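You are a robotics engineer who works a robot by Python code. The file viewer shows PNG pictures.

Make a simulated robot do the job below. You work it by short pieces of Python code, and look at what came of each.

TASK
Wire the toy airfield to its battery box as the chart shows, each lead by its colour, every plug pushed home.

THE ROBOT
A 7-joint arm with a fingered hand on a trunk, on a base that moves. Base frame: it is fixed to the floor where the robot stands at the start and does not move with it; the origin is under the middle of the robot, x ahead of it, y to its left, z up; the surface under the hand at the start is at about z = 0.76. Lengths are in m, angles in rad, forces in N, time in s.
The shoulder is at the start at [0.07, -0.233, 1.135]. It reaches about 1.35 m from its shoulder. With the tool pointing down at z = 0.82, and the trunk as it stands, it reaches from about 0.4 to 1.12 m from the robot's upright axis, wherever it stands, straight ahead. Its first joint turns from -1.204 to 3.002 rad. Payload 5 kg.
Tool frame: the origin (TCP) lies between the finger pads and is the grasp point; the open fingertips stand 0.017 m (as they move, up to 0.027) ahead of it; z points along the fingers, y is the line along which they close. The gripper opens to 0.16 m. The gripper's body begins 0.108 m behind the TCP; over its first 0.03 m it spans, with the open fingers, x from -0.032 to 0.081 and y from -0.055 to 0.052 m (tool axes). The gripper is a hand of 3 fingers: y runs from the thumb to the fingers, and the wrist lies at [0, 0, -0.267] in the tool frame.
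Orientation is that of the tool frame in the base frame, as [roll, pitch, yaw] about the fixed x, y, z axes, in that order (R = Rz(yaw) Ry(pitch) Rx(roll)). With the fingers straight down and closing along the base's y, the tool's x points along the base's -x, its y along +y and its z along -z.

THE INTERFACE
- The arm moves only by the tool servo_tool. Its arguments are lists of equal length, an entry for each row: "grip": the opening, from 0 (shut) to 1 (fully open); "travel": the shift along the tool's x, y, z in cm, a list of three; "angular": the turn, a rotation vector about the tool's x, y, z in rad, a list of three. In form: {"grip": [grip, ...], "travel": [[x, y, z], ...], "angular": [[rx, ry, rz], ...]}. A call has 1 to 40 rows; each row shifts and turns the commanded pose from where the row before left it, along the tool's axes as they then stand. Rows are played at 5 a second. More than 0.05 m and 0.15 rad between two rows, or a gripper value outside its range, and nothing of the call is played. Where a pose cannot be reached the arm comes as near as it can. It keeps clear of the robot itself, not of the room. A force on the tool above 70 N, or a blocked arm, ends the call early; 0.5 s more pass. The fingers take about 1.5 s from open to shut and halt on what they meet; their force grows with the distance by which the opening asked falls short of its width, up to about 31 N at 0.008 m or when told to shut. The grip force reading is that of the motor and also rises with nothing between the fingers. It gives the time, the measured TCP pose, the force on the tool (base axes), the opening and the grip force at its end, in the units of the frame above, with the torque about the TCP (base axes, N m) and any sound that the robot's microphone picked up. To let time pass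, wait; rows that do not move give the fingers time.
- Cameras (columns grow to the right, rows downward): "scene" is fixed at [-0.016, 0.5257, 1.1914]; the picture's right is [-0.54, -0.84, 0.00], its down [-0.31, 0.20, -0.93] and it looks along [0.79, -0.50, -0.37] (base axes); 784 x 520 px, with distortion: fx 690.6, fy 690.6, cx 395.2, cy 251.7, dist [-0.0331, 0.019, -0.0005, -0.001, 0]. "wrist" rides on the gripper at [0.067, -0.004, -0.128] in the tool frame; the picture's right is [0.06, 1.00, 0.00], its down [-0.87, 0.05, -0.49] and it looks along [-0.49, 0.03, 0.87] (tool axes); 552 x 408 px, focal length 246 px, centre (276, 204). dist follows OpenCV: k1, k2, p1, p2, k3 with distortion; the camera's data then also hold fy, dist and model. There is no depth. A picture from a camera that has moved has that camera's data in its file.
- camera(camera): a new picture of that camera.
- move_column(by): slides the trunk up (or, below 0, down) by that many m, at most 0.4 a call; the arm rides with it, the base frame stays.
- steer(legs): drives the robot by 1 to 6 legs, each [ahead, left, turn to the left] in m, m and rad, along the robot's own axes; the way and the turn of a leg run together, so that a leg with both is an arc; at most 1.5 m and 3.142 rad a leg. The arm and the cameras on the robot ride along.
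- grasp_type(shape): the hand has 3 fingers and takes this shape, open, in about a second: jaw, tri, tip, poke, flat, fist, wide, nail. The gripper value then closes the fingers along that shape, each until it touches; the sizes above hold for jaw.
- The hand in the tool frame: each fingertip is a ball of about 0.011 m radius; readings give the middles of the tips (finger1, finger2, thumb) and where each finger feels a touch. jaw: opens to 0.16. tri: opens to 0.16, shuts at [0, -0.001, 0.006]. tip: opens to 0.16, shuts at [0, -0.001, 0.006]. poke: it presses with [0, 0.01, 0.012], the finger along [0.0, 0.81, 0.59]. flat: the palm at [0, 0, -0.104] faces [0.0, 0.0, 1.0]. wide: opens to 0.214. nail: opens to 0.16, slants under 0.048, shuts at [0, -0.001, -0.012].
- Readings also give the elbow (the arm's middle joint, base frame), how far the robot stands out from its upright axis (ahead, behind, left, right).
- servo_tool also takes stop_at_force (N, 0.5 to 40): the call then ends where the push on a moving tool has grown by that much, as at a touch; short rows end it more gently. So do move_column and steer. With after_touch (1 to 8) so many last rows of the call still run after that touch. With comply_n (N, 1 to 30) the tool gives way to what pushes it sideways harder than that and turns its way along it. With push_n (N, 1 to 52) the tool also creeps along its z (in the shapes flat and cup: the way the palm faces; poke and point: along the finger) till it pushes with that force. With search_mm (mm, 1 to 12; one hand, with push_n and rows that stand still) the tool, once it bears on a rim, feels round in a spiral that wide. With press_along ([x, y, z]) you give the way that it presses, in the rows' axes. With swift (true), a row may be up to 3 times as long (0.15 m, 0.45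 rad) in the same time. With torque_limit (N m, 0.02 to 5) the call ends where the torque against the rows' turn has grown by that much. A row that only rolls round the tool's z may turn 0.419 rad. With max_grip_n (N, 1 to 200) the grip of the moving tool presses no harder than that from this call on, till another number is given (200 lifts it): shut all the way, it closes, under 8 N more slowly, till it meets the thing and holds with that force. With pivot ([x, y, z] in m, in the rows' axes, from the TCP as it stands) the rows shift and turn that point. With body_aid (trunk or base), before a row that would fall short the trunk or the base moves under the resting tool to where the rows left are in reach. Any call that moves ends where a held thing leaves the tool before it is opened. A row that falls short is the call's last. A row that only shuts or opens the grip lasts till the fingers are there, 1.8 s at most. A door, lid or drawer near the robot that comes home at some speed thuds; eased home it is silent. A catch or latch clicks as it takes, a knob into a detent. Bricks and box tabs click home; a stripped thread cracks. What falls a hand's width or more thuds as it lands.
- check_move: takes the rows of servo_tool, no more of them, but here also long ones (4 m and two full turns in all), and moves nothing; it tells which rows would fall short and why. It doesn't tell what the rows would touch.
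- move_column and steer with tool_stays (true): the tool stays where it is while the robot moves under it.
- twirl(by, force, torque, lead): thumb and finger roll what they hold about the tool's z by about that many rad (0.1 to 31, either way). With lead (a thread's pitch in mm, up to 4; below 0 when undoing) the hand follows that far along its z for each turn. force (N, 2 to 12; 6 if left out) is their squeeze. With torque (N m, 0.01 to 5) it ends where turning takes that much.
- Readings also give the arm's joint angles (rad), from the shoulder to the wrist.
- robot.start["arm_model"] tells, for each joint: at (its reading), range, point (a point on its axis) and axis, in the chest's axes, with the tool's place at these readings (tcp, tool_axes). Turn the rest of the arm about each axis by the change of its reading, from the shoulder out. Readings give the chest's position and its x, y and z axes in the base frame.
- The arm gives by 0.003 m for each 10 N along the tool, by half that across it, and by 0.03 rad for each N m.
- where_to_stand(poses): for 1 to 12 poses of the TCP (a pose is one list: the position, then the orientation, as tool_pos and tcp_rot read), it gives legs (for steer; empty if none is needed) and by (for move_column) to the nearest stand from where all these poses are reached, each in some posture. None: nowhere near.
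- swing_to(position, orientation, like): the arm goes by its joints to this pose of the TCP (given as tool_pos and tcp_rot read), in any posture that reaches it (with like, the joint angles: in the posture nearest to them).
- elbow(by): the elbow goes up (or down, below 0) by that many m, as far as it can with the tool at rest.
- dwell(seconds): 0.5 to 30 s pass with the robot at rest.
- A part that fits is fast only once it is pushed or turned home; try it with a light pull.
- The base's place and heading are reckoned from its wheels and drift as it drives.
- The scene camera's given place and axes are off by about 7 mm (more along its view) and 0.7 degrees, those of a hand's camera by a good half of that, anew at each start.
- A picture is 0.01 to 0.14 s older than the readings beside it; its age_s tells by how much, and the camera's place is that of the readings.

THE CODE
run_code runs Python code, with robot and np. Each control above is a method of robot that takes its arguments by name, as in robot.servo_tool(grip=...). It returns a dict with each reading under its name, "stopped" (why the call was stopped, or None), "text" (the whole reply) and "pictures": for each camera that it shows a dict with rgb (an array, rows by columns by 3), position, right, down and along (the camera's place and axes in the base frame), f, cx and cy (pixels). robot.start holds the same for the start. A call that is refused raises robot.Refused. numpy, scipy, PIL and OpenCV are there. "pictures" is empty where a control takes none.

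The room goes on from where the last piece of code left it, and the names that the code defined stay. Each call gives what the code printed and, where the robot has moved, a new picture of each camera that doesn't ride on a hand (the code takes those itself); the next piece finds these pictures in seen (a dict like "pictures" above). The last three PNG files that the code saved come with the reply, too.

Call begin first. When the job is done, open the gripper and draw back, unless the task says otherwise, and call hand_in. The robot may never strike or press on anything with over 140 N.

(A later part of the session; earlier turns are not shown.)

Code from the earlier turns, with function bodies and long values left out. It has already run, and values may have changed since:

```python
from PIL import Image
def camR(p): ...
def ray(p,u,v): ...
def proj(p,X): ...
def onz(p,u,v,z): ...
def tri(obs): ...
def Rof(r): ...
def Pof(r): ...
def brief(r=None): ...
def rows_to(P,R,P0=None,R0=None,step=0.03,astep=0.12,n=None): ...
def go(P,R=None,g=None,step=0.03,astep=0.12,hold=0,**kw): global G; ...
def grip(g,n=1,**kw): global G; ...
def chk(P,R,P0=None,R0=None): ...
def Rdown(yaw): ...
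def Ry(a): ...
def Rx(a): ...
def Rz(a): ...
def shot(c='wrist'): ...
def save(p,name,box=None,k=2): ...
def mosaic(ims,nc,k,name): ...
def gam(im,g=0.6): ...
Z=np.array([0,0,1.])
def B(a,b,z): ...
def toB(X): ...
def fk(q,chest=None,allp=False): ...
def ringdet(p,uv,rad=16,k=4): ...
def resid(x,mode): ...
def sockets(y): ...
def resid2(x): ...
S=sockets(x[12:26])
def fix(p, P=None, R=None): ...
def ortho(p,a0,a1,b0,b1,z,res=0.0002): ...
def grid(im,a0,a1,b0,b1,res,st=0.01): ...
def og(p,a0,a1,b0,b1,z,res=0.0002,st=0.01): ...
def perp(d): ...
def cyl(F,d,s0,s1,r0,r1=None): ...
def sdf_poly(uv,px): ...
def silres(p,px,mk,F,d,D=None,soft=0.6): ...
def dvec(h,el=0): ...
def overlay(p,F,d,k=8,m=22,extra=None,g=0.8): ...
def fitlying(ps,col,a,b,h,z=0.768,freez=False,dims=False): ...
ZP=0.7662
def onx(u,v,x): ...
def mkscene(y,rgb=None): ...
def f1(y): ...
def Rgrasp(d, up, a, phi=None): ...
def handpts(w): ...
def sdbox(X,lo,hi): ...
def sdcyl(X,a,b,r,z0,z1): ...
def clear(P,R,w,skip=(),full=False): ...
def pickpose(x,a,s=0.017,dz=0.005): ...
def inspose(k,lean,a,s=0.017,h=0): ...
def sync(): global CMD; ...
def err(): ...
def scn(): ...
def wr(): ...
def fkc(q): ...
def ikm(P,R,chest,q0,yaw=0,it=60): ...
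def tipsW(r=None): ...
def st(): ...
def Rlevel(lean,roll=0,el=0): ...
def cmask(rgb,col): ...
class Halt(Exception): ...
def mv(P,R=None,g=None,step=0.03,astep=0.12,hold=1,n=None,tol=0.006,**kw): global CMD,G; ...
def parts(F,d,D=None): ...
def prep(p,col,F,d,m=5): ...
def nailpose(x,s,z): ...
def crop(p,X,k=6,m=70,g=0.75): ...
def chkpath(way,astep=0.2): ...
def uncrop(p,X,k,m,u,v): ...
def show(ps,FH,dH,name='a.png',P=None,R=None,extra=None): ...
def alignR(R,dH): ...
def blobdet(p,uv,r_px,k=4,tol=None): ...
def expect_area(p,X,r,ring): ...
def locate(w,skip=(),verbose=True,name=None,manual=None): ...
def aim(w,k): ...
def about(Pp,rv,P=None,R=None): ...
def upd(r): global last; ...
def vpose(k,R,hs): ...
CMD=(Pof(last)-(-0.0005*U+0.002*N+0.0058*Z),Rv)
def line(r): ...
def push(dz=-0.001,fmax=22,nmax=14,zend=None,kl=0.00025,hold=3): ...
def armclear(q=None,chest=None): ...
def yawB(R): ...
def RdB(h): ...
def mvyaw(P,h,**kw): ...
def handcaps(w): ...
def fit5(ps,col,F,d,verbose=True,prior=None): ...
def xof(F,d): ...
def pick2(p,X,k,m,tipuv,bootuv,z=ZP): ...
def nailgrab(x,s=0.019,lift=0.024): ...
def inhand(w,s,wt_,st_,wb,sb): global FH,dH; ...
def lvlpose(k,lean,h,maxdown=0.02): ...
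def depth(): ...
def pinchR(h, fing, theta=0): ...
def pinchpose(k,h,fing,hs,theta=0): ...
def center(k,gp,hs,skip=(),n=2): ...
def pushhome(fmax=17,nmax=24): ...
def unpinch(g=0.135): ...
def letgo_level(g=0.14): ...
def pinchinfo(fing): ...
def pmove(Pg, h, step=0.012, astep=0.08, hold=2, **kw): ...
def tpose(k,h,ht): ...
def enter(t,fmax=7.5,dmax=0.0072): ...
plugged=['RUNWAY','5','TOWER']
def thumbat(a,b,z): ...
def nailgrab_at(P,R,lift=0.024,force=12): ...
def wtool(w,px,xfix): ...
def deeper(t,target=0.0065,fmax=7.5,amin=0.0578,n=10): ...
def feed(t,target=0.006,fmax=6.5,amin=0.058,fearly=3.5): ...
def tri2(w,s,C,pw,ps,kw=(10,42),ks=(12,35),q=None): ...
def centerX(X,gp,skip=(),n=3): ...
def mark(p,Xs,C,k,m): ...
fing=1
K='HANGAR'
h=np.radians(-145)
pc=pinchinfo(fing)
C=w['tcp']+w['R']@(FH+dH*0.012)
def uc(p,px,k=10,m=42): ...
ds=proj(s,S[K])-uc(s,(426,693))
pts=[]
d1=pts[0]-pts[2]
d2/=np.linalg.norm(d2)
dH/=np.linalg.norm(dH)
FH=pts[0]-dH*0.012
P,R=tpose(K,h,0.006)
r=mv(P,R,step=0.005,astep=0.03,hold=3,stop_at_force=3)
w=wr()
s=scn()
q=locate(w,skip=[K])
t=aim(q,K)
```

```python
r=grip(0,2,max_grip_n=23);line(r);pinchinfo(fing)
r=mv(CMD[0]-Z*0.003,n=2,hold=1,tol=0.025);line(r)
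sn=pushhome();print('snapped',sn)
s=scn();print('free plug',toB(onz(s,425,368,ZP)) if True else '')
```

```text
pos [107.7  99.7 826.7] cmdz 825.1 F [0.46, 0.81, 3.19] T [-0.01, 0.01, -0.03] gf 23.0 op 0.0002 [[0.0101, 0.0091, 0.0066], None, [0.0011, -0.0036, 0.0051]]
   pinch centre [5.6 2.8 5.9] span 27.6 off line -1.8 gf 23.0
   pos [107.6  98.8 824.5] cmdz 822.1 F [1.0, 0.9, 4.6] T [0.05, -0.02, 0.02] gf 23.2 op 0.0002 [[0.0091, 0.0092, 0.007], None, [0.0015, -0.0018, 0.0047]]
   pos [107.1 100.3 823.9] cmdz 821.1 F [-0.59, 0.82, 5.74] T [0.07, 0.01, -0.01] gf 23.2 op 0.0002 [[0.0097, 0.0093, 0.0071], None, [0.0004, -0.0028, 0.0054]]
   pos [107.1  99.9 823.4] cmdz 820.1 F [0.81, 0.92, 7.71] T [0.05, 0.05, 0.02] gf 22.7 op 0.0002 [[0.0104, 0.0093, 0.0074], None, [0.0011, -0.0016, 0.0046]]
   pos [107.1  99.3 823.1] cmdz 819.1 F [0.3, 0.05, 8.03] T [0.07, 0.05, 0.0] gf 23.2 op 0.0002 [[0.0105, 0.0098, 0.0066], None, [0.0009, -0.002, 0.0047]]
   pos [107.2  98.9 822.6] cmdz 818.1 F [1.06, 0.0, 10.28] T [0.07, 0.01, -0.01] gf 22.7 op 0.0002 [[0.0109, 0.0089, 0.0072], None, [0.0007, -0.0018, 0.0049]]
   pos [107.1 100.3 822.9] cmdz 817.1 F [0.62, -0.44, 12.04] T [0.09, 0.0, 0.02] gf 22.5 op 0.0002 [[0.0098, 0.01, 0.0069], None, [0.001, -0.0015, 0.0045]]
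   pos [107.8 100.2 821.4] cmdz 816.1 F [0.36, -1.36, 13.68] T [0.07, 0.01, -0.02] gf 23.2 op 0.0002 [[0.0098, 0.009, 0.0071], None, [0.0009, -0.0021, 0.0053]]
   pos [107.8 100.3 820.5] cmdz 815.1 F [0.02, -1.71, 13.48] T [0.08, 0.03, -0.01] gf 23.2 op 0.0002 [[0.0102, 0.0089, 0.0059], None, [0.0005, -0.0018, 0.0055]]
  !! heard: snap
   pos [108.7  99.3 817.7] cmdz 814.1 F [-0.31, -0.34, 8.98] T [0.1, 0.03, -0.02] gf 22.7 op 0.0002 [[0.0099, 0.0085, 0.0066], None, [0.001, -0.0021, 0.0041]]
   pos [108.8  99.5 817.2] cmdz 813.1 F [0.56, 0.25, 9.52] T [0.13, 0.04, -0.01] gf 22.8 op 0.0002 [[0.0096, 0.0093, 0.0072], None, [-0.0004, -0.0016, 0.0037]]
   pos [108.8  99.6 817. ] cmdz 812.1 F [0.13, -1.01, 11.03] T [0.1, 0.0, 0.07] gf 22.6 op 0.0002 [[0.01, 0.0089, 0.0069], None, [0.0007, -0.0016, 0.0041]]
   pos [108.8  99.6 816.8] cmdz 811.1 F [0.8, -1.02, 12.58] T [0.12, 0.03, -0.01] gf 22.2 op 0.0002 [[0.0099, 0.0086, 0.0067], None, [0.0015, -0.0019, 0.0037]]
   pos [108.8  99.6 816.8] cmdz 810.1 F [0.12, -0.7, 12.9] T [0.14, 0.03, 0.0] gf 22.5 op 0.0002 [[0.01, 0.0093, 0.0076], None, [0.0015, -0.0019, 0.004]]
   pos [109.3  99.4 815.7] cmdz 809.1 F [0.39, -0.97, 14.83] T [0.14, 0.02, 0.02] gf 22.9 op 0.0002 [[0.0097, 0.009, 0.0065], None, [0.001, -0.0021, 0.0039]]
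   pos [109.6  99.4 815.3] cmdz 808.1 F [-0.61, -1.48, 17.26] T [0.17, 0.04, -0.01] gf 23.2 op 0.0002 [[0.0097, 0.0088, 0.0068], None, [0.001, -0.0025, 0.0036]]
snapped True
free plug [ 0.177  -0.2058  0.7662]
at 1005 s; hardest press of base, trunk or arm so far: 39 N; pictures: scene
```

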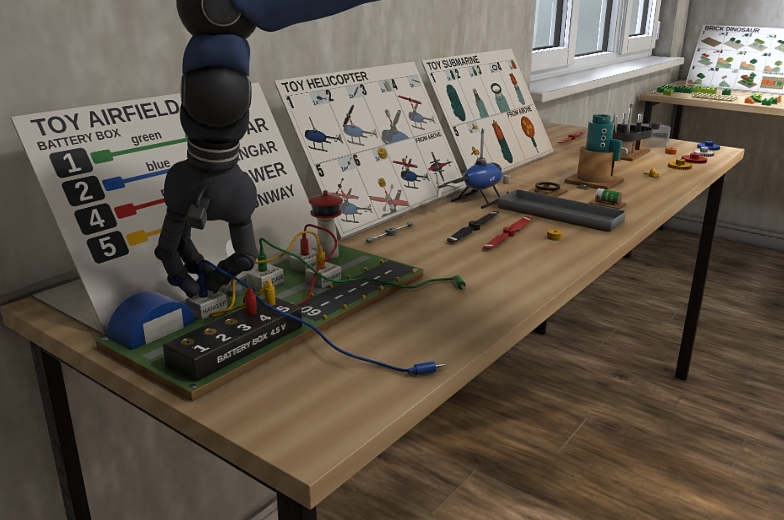

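```python
unpinch(0.11)
r=mv(CMD[0]+Z*0.03,step=0.006,hold=0,stop_at_force=4);line(r)
r=mv(CMD[0]+Z*0.06,step=0.008,hold=1,stop_at_force=3);line(r)
plugged.append('HANGAR')
w=wr();s=scn();save(w,'w1.png');mosaic([crop(s,S['HANGAR']+Z*0.02,12,35),crop(s,S['HANGAR']+Z*0.02,6,70)],2,1,'b.png')
mvyaw(B(.15,-.14,.93),np.radians(-70))
r=mv(B(.15,-.15,.87),hold=3)
w=wr();Image.fromarray(np.array(og(w,0.04,0.30,-0.26,-0.04,0.763,0.00025,0.02))).save('a.png')
```

```text
pos [108.6  99.2 817. ] cmdz 817.4 F [0.13, 0.3, -0.35] T [0.07, 0.0, 0.01] gf 23.0 op 0.0002 [[0.0102, 0.0087, 0.0076], None, [-0.0002, -0.0023, 0.0034]]
   pos [108.5 100.3 817.4] cmdz 817.4 F [0.04, 0.32, -0.25] T [0.0, -0.02, 0.01] gf 0.0 op 0.019 [None, None, [0.0064, -0.0238, 0.0187]]
   pos [108.4  97.3 849. ] cmdz 847.4 F [-0.1, -1.1, 0.3] T [-0.01, -0.03, 0.01] gf 0.1 op 0.0182 None
   pos [109.1  99.3 907.6] cmdz 907.4 F [0.7, 0.1, -0.6] T [-0.01, 0.0, 0.0] gf 0.1 op 0.0182 None
at 1017 s; hardest press of base, trunk or arm so far: 39 N; pictures: scene, w1.png, b.png, a.png
```

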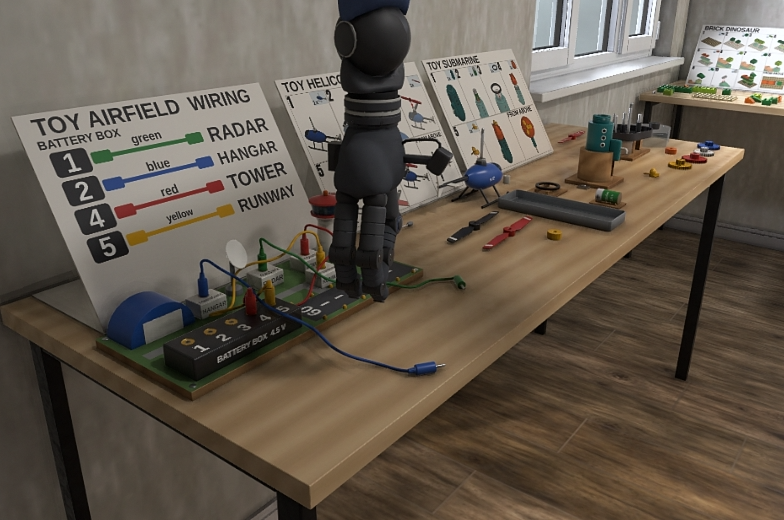

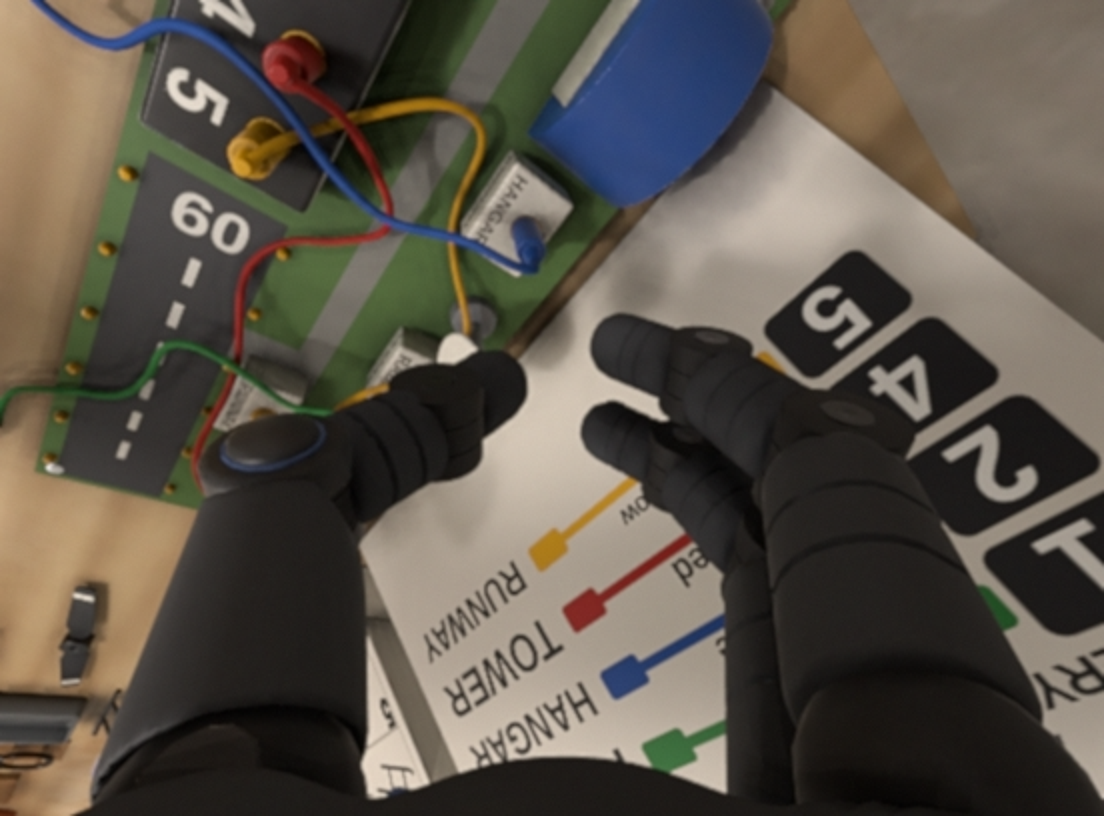

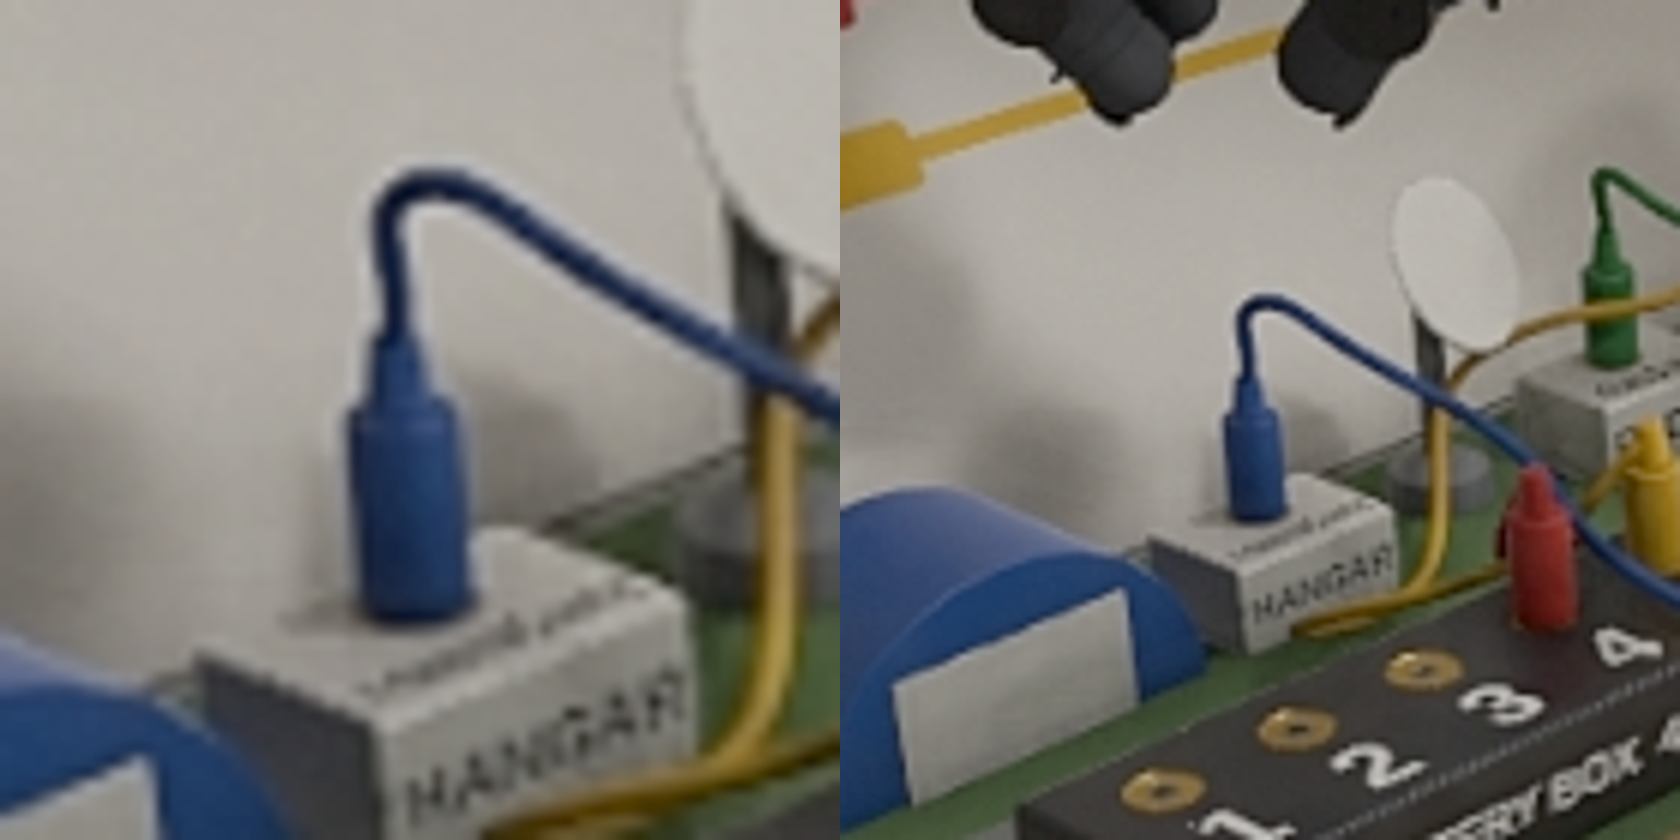

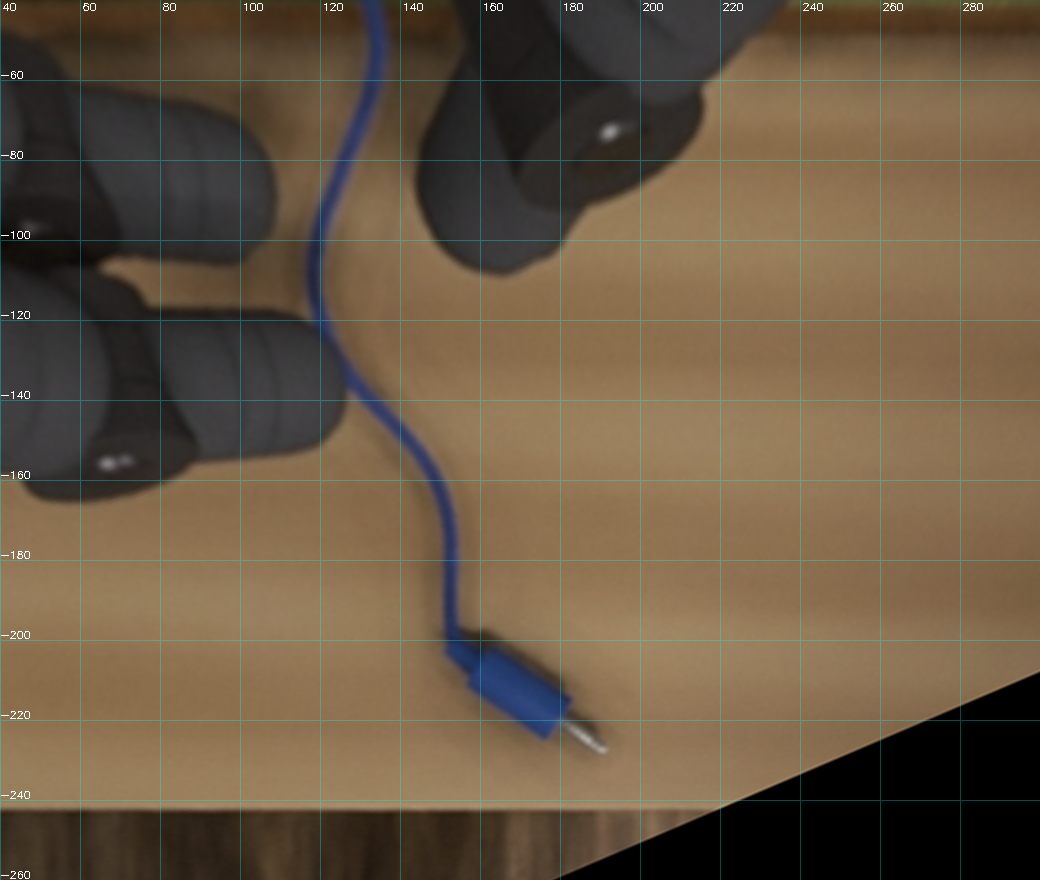

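```python
mv(B(.142,-.150,.89),RdB(np.radians(-62)),hold=0)
upd(robot.grasp_type(shape='nail'));grip(0.25,2);MODE='nail'
r=mv(B(.140,-.150,.772),step=0.015,hold=2,stop_at_force=4);line(r)
w=wr();save(w,'w.png')
r=mv(CMD[0]-Z*0.016,step=0.0015,hold=0,stop_at_force=2);line(r)
assert abs(r['tool_pos'][2]-0.759)<0.0025
r=mv(CMD[0]+dvec(np.radians(15))*0.085,step=0.006,hold=0,push_n=2);line(r)
w=wr();save(w,'w1.png')
```

```text
pos [ 140.4 -149.3  770.9] cmdz 772.0 F [0.11, -0.19, -0.07] T [-0.02, 0.01, 0.0] gf 0.1 op 0.0384 None
STOPPED stopped in row 10: the force on the tool changed by as much as was asked; the commanded po
   pos [ 142.2 -147.   760.6] cmdz 760.6 F [-0.8, 0.1, 1.4] T [0.0, 0.01, 0.03] gf 0.0 op 0.0385 [None, [-0.0172, 0.0241, -0.0015], None]
   pos [ 224.9 -126.3  759.4] cmdz 759.4 F [-0.7, -0.1, 0.6] T [0.04, -0.01, 0.0] gf 0.0 op 0.0401 [None, [-0.0166, 0.0249, -0.0019], None]
at 1034 s; hardest press of base, trunk or arm so far: 39 N; pictures: scene, w.png, w1.png
```

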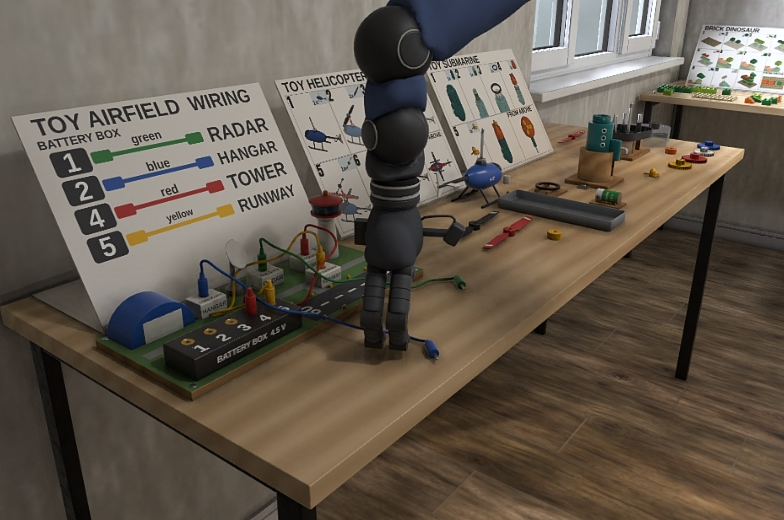

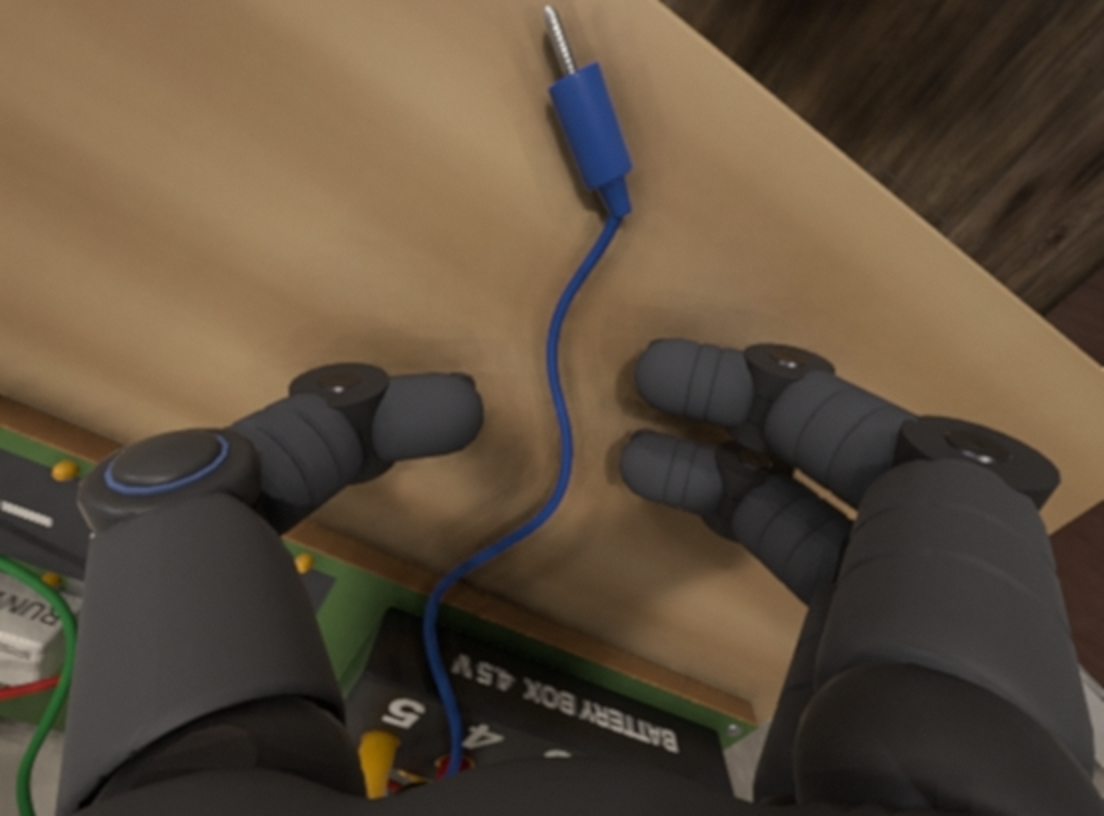

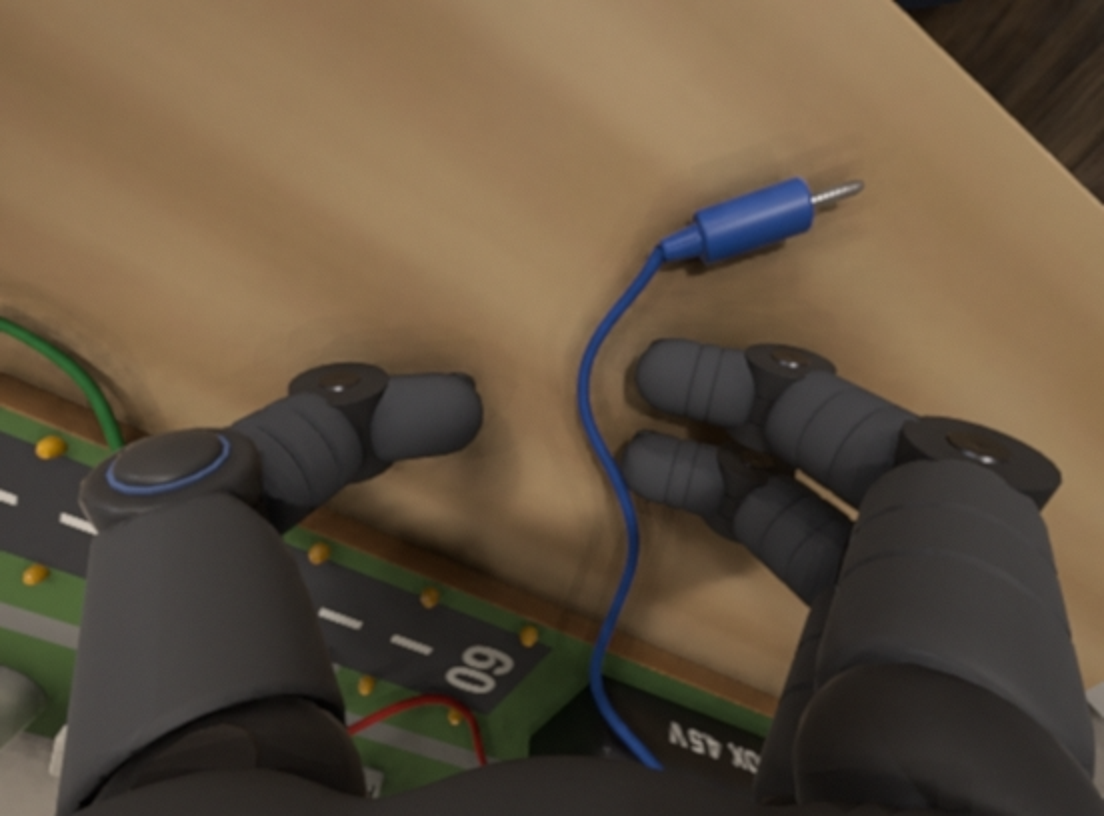

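```python
r=mv(CMD[0]+Z*0.003,n=1,hold=0)
r=mv(CMD[0]+CMD[1][:,1]*0.01+Z*0.002,step=0.005,hold=0)
r=mv(CMD[0]+Z*0.07,step=0.015,hold=2);line(r)
w=wr();F0=onz(w,*[0,0],ZP) if False else None
x=fitlying([w],'blue',0.205,-0.198,np.radians(226),z=ZP);print(x[:2],np.degrees(x[2]))
Image.fromarray(np.array(og(w,0.12,0.32,-0.26,-0.06,ZP,0.00025,0.02))).save('a.png')
```

```text
pos [ 216.  -130.5  836.1] cmdz 834.3 F [-0.2, 0.25, -0.04] T [0.02, 0.02, 0.0] gf 0.0 op 0.0401 None
[ 0.2073 -0.1981] 233.96318091241625
at 1037 s; hardest press of base, trunk or arm so far: 39 N; pictures: scene, a.png
```

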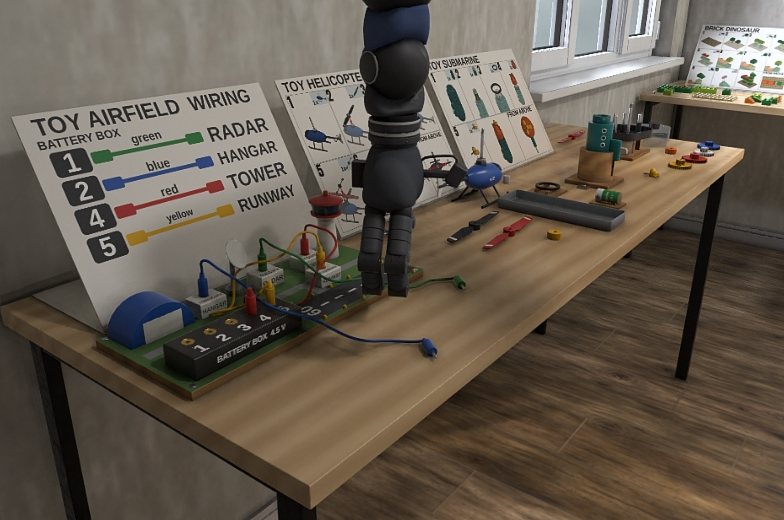

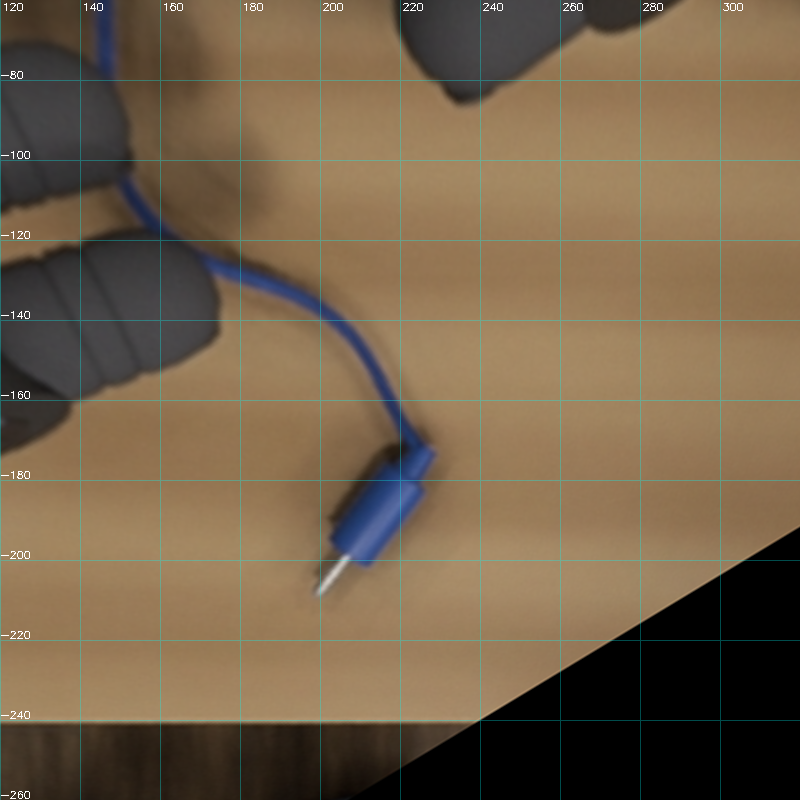

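```python
grip(0.145,1)
P,R=nailpose(x,0.0195,0.84);mvyaw(P,x[2]-np.pi)
P,R=nailpose(x,0.0195,0.79)
r=mv(P,R,step=0.02,hold=3,stop_at_force=5);line(r)
w=wr();x=fitlying([w],'blue',x[0],x[1],x[2],z=ZP);print(x[:2],np.degrees(x[2]))
save(w,'w.png')
```

```text
pos [ 218.  -182.8  789.9] cmdz 790.0 F [0.18, 0.06, -0.03] T [0.0, 0.02, 0.0] gf 0.1 op 0.0225 None
[ 0.2071 -0.199 ] 233.25098614622397
at 1045 s; hardest press of base, trunk or arm so far: 39 N; pictures: scene, w.png
```

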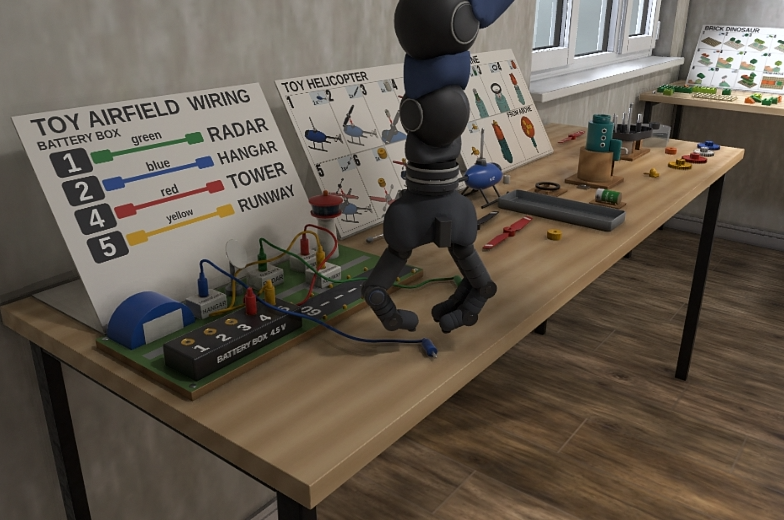

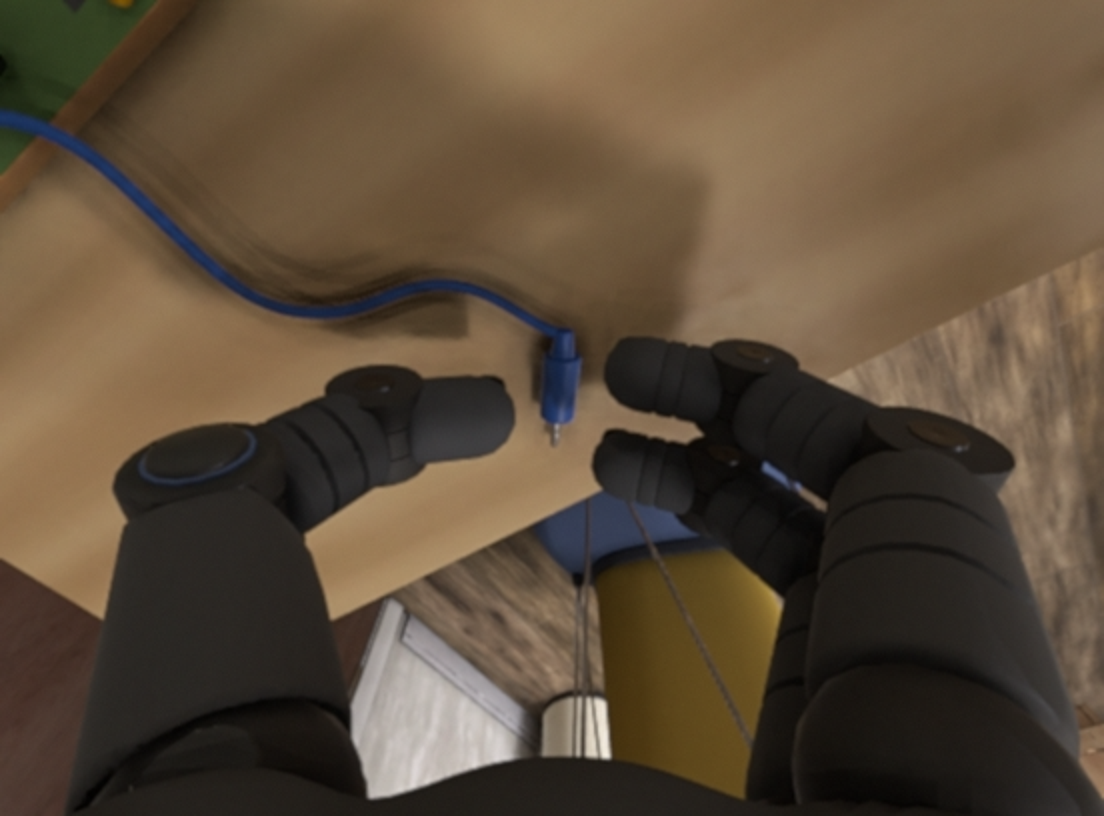

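```python
nailgrab(x,s=0.019)
r=grip(0,1,max_grip_n=10)
w=wr();s=scn();mosaic([crop(w,w['tcp']),crop(s,w['tcp'],12,35)],2,1,'a.png')
```

```text
meas-cmd mm (a,b,z) [-0.1  0.9 -0.3] rot [ 0.0056 -0.003  -0.0009]
STOPPED stopped in row 9: the force on the tool changed by as much as was asked; the commanded pos
   pos [ 218.5 -185.3  758.8] cmdz 758.8 F [0.4, -0.4, 1.9] T [-0.02, 0.02, -0.04] gf 0.1 op 0.0221 [[0.0152, 0.0223, -0.0008], [-0.015, 0.0208, -0.0013], None]
   pos [ 218.4 -185.   758.3] cmdz 758.3 F [-0.37, 0.13, 2.16] T [-0.03, 0.01, 0.02] gf 5.0 op 0.007 [[0.0153, 0.0056, -0.0082], [-0.0157, 0.0081, -0.0074], [-0.0009, -0.0066, -0.0098]]
   pos [ 218.3 -185.   780.3] cmdz 782.3 F [-0.21, -0.45, 0.19] T [-0.04, 0.03, -0.02] gf 5.0 op 0.0071 [[0.0145, 0.0035, -0.0092], [-0.0144, 0.0044, -0.0098], [-0.0016, -0.0062, -0.0104]]
t 1053.5 pos [0.6094, 0.0835, 0.7801] rot [-3.136, 0.003, -0.279] F [-0.4, -0.1, 0.3] T [0.03, 0.02, -0.03] open 0.0057 gf 12.5 stop None
   tips [[0.0147, 0.0124, -0.012], [-0.0148, 0.0119, -0.012], [-0.001, -0.015, -0.0138]] q [1.698, 0.112, -2.178, 1.874, -0.963, -0.049, -1.154] {'mean force': [0.17, 0.06, -0.1], 'touch': [[0.0148, 0.0039, -0.0091], [-0.0144, 0.0036, -0.01], [-0.0009, -0.0058, -0.0098]], "joints allow a turn about the tool's z of": [4.189, -1.92], 'hardest press of base, trunk or arm so far': '39 N'}
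   tipsB [[0.2371, -0.1807, 0.792], [0.219, -0.2041, 0.7921], [0.2057, -0.177, 0.794]]
at 1054 s; hardest press of base, trunk or arm so far: 39 N; pictures: scene, a.png
```

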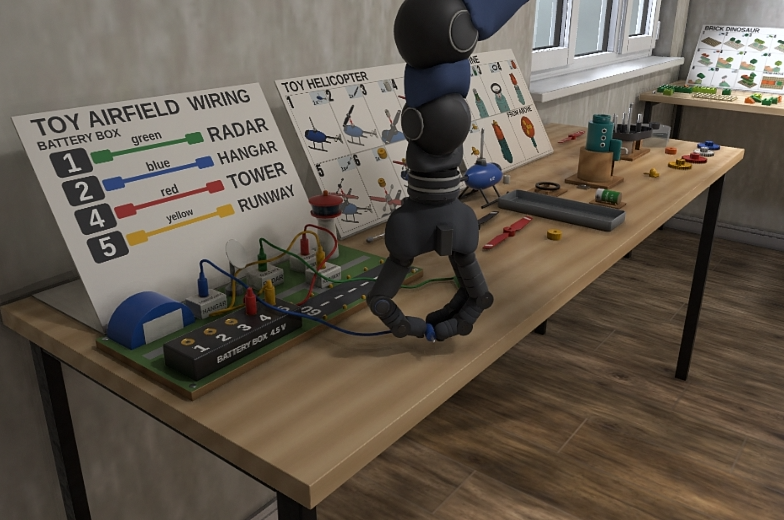

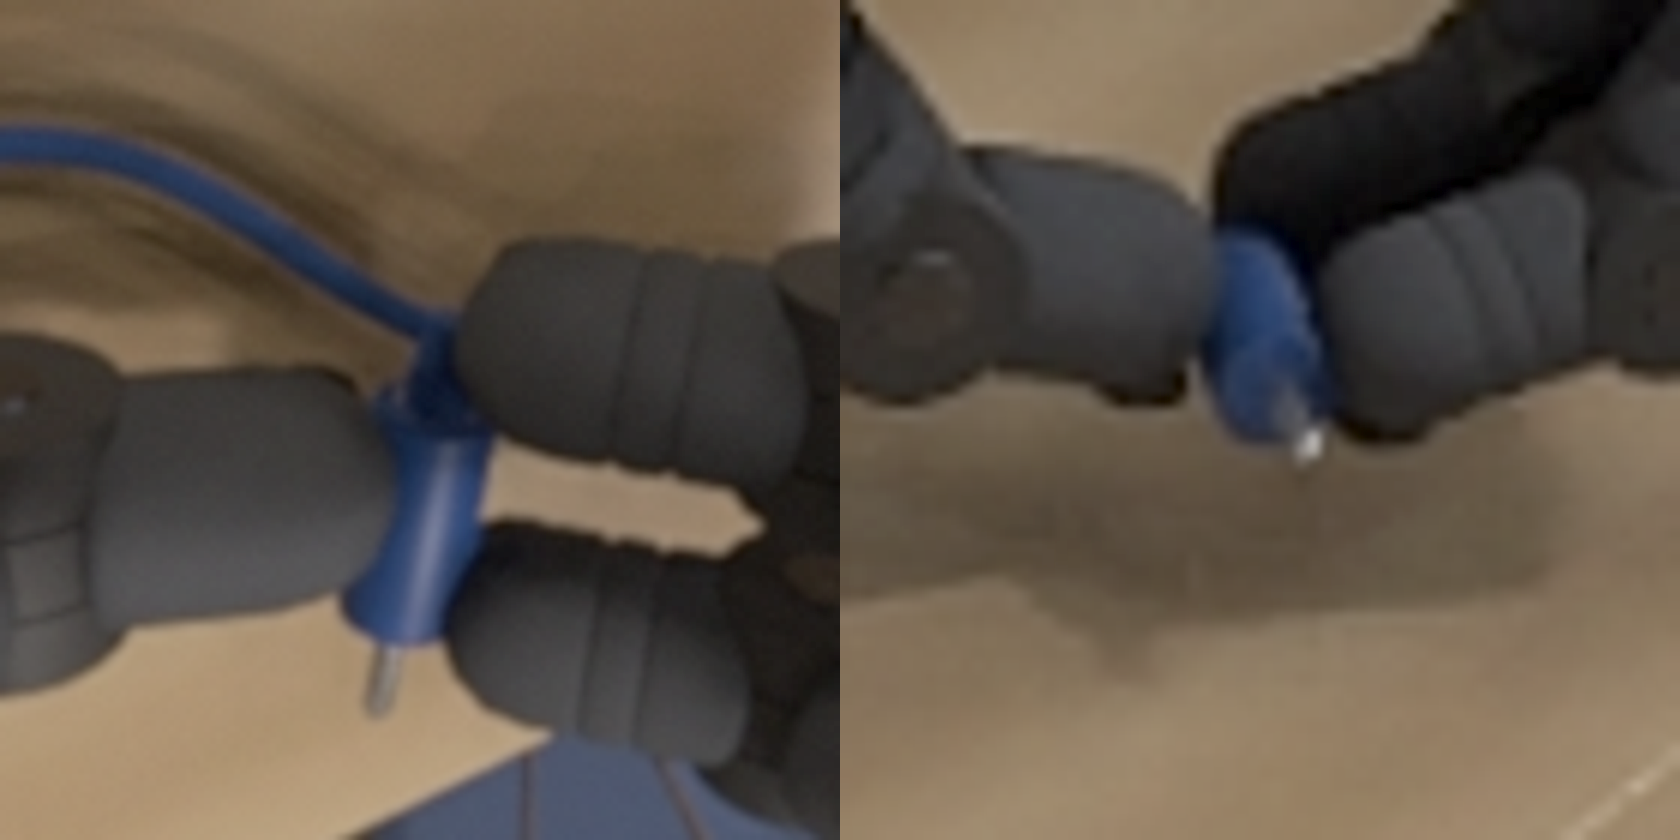

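```python
r=mv(B(.19,-.155,.86),step=0.015,hold=0);line(r)
r=mv(B(.15,-.09,1.0),step=0.02,hold=0);line(r)
r=mvyaw(B(.15,-.08,1.02),-np.pi+0.25);line(r)
r=mv(B(.15,-.09,.97),Rlevel(np.radians(-48)),astep=0.1,hold=3);line(r)
w5=wr();s5=scn();mosaic([crop(w5,w5['tcp']),crop(s5,w5['tcp'],12,35)],2,1,'a.png');save(w5,'w.png')
```

```text
pos [ 188.7 -154.8  859.1] cmdz 860.0 F [-0.5, -1.5, -0.7] T [0.01, 0.01, -0.01] gf 9.8 op 0.0047 [[0.0155, 0.003, -0.0083], [-0.014, 0.0041, -0.0091], [-0.0011, -0.0063, -0.0095]]
   pos [148.8 -90.1 998.6] cmdz 1000.0 F [0.3, 0.6, -0.7] T [-0.01, 0.01, 0.0] gf 10.2 op 0.0043 [[0.0154, 0.0046, -0.0082], [-0.014, 0.0038, -0.0101], [-0.0012, -0.0066, -0.0097]]
   pos [ 147.4  -79.5 1016.4] cmdz 1020.0 F [0.6, 0.4, -0.1] T [-0.04, 0.01, 0.0] gf 10.4 op 0.0041 [[0.0131, 0.0044, -0.0044], [-0.0143, 0.0042, -0.0094], [-0.0013, -0.0062, -0.0084]]
   pos [149.7 -90.9 968.3] cmdz 970.0 F [0.59, -0.19, 0.28] T [0.01, 0.01, 0.02] gf 10.5 op 0.004 [[0.0142, 0.0043, -0.005], [-0.0146, 0.0035, -0.0087], [-0.0008, -0.0054, -0.0091]]
at 1069 s; hardest press of base, trunk or arm so far: 39 N; pictures: scene, a.png, w.png
```

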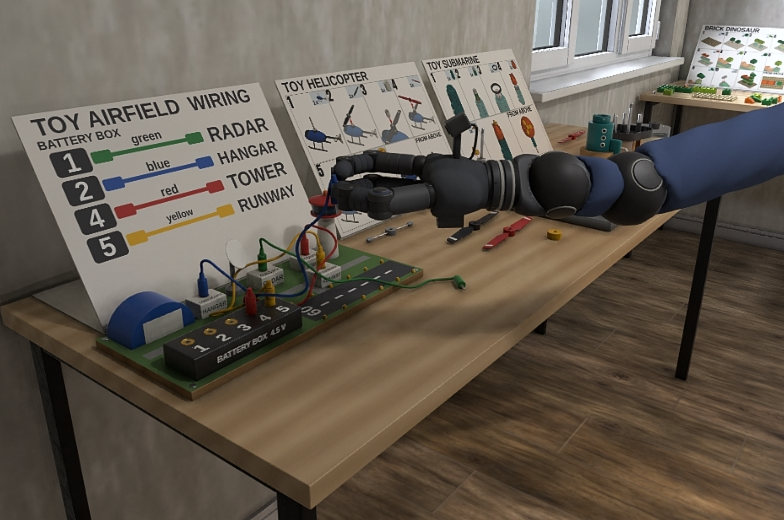

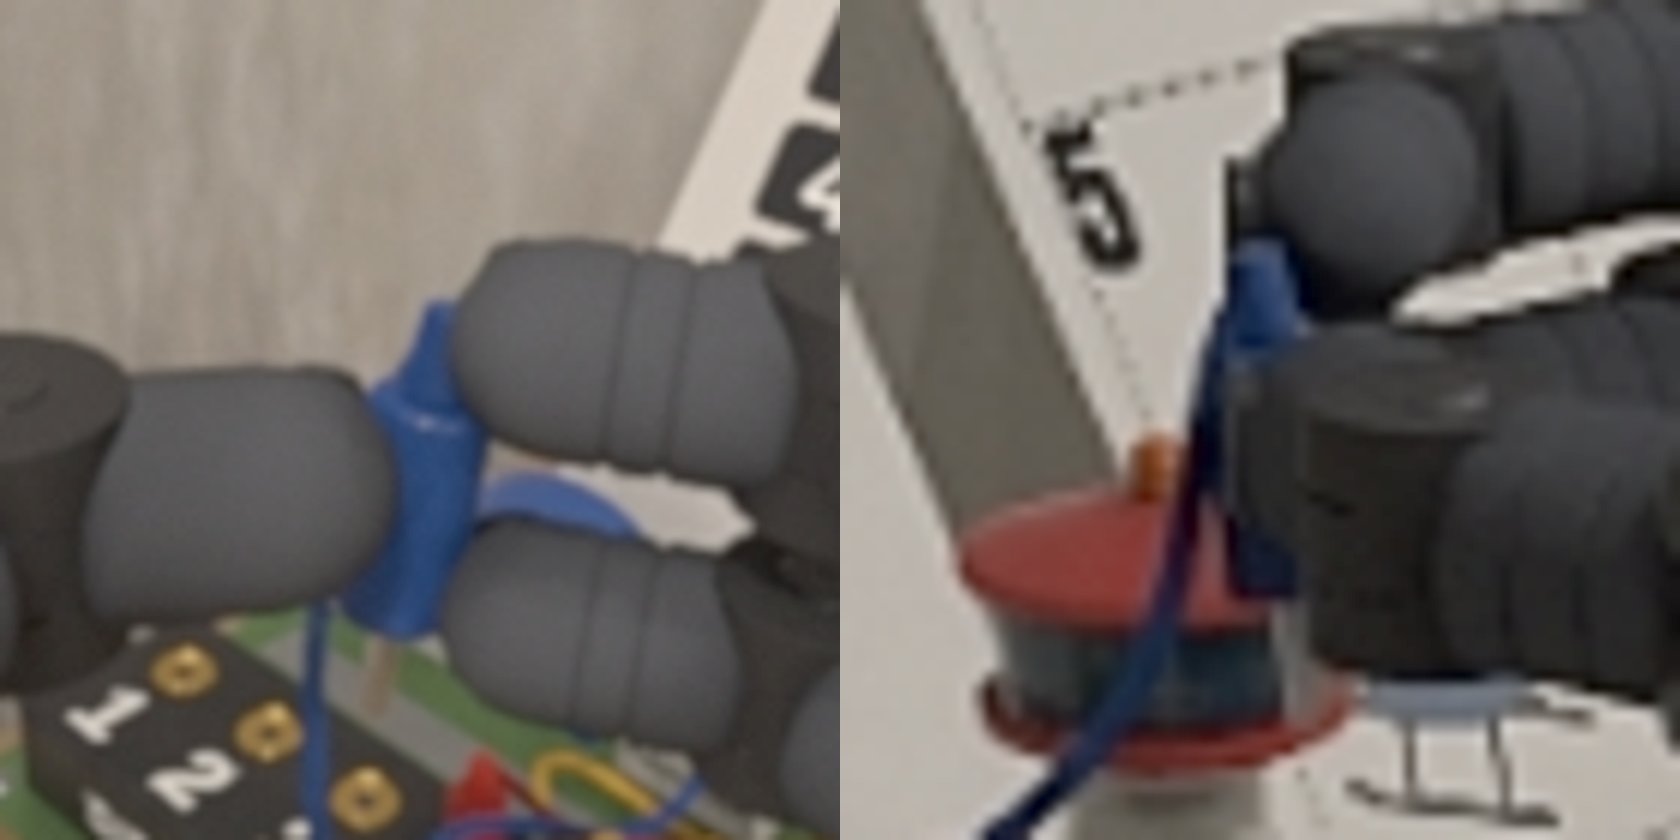

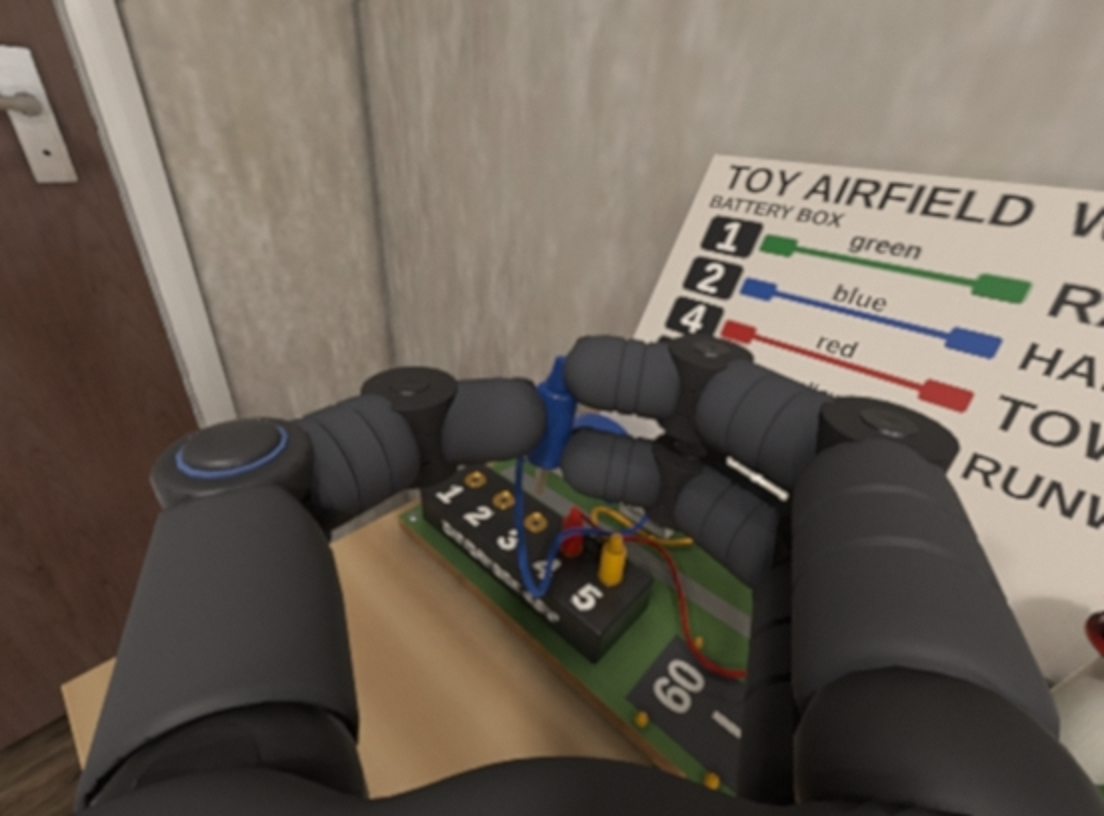

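```python
inhand(w5,s5,(377,700),(530,750),(441,314),(494,294))
K='2'
way=[(B(.15,-.03,1.06),Rlevel(np.radians(-70))),(B(.17,.06,1.06),Rlevel(np.radians(-85))),(B(.15,.06,.98),Rlevel(np.radians(-90)))]
print(chkpath(way+[lvlpose(K,-99,0.06),lvlpose(K,-99,-0.007)]))
for P,R in way:
    print(clear(P,R,0.005));r=mv(P,R,astep=0.1,step=0.02,hold=0);line(r)
r=mv(CMD[0],hold=2)
w=wr();s=scn();save(w,'w.png');mosaic([crop(s,S['4']+Z*0.06,6,110)],1,1,'a.png')
```

```text
[-0.0302 -0.0038 -0.0084] [0.0008 0.0008] [ 0.0137  0.     -0.0052] [0.0008 0.0008] 0.04423969861778322
dH [-0.9935 -0.0874 -0.0725] FH [-0.0183 -0.0028 -0.0075]
(11, 'every row is in reach')
{'plug5': (199.2, 3), 'plug4': (207.1, 3), 'dish': (225.8, 4), 'plugRUNWAY': (226.6, 5)}
   pos [ 146.6  -31.1 1058.2] cmdz 1060.0 F [-0.2, 0.0, -0.7] T [-0.02, -0.03, 0.0] gf 9.7 op 0.004 [[0.0139, 0.0036, -0.0034], [-0.0149, 0.0037, -0.0088], [-0.0018, -0.0065, -0.0094]]
{'plug5': (183.0, 13), 'plug4': (188.1, 13), 'dish': (190.2, 3), 'tower': (198.1, 5)}
   pos [ 167.6   59.7 1057.8] cmdz 1060.0 F [-0.1, -0.9, 0.1] T [-0.04, -0.01, 0.02] gf 10.3 op 0.004 [[0.014, 0.004, -0.0044], [-0.014, 0.004, -0.0092], [-0.0021, -0.0065, -0.008]]
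{'plug5': (107.1, 13), 'plug4': (107.9, 13), 'dish': (114.5, 3), 'bat': (136.1, 13)}
   pos [148.1  58.8 978.6] cmdz 980.0 F [-0.9, 0.2, 0.0] T [0.0, -0.01, 0.0] gf 10.5 op 0.004 [[0.0135, 0.0041, -0.0045], [-0.0138, 0.0042, -0.0095], [-0.0023, -0.0062, -0.0082]]
at 1074 s; hardest press of base, trunk or arm so far: 39 N; pictures: scene, w.png, a.png
```

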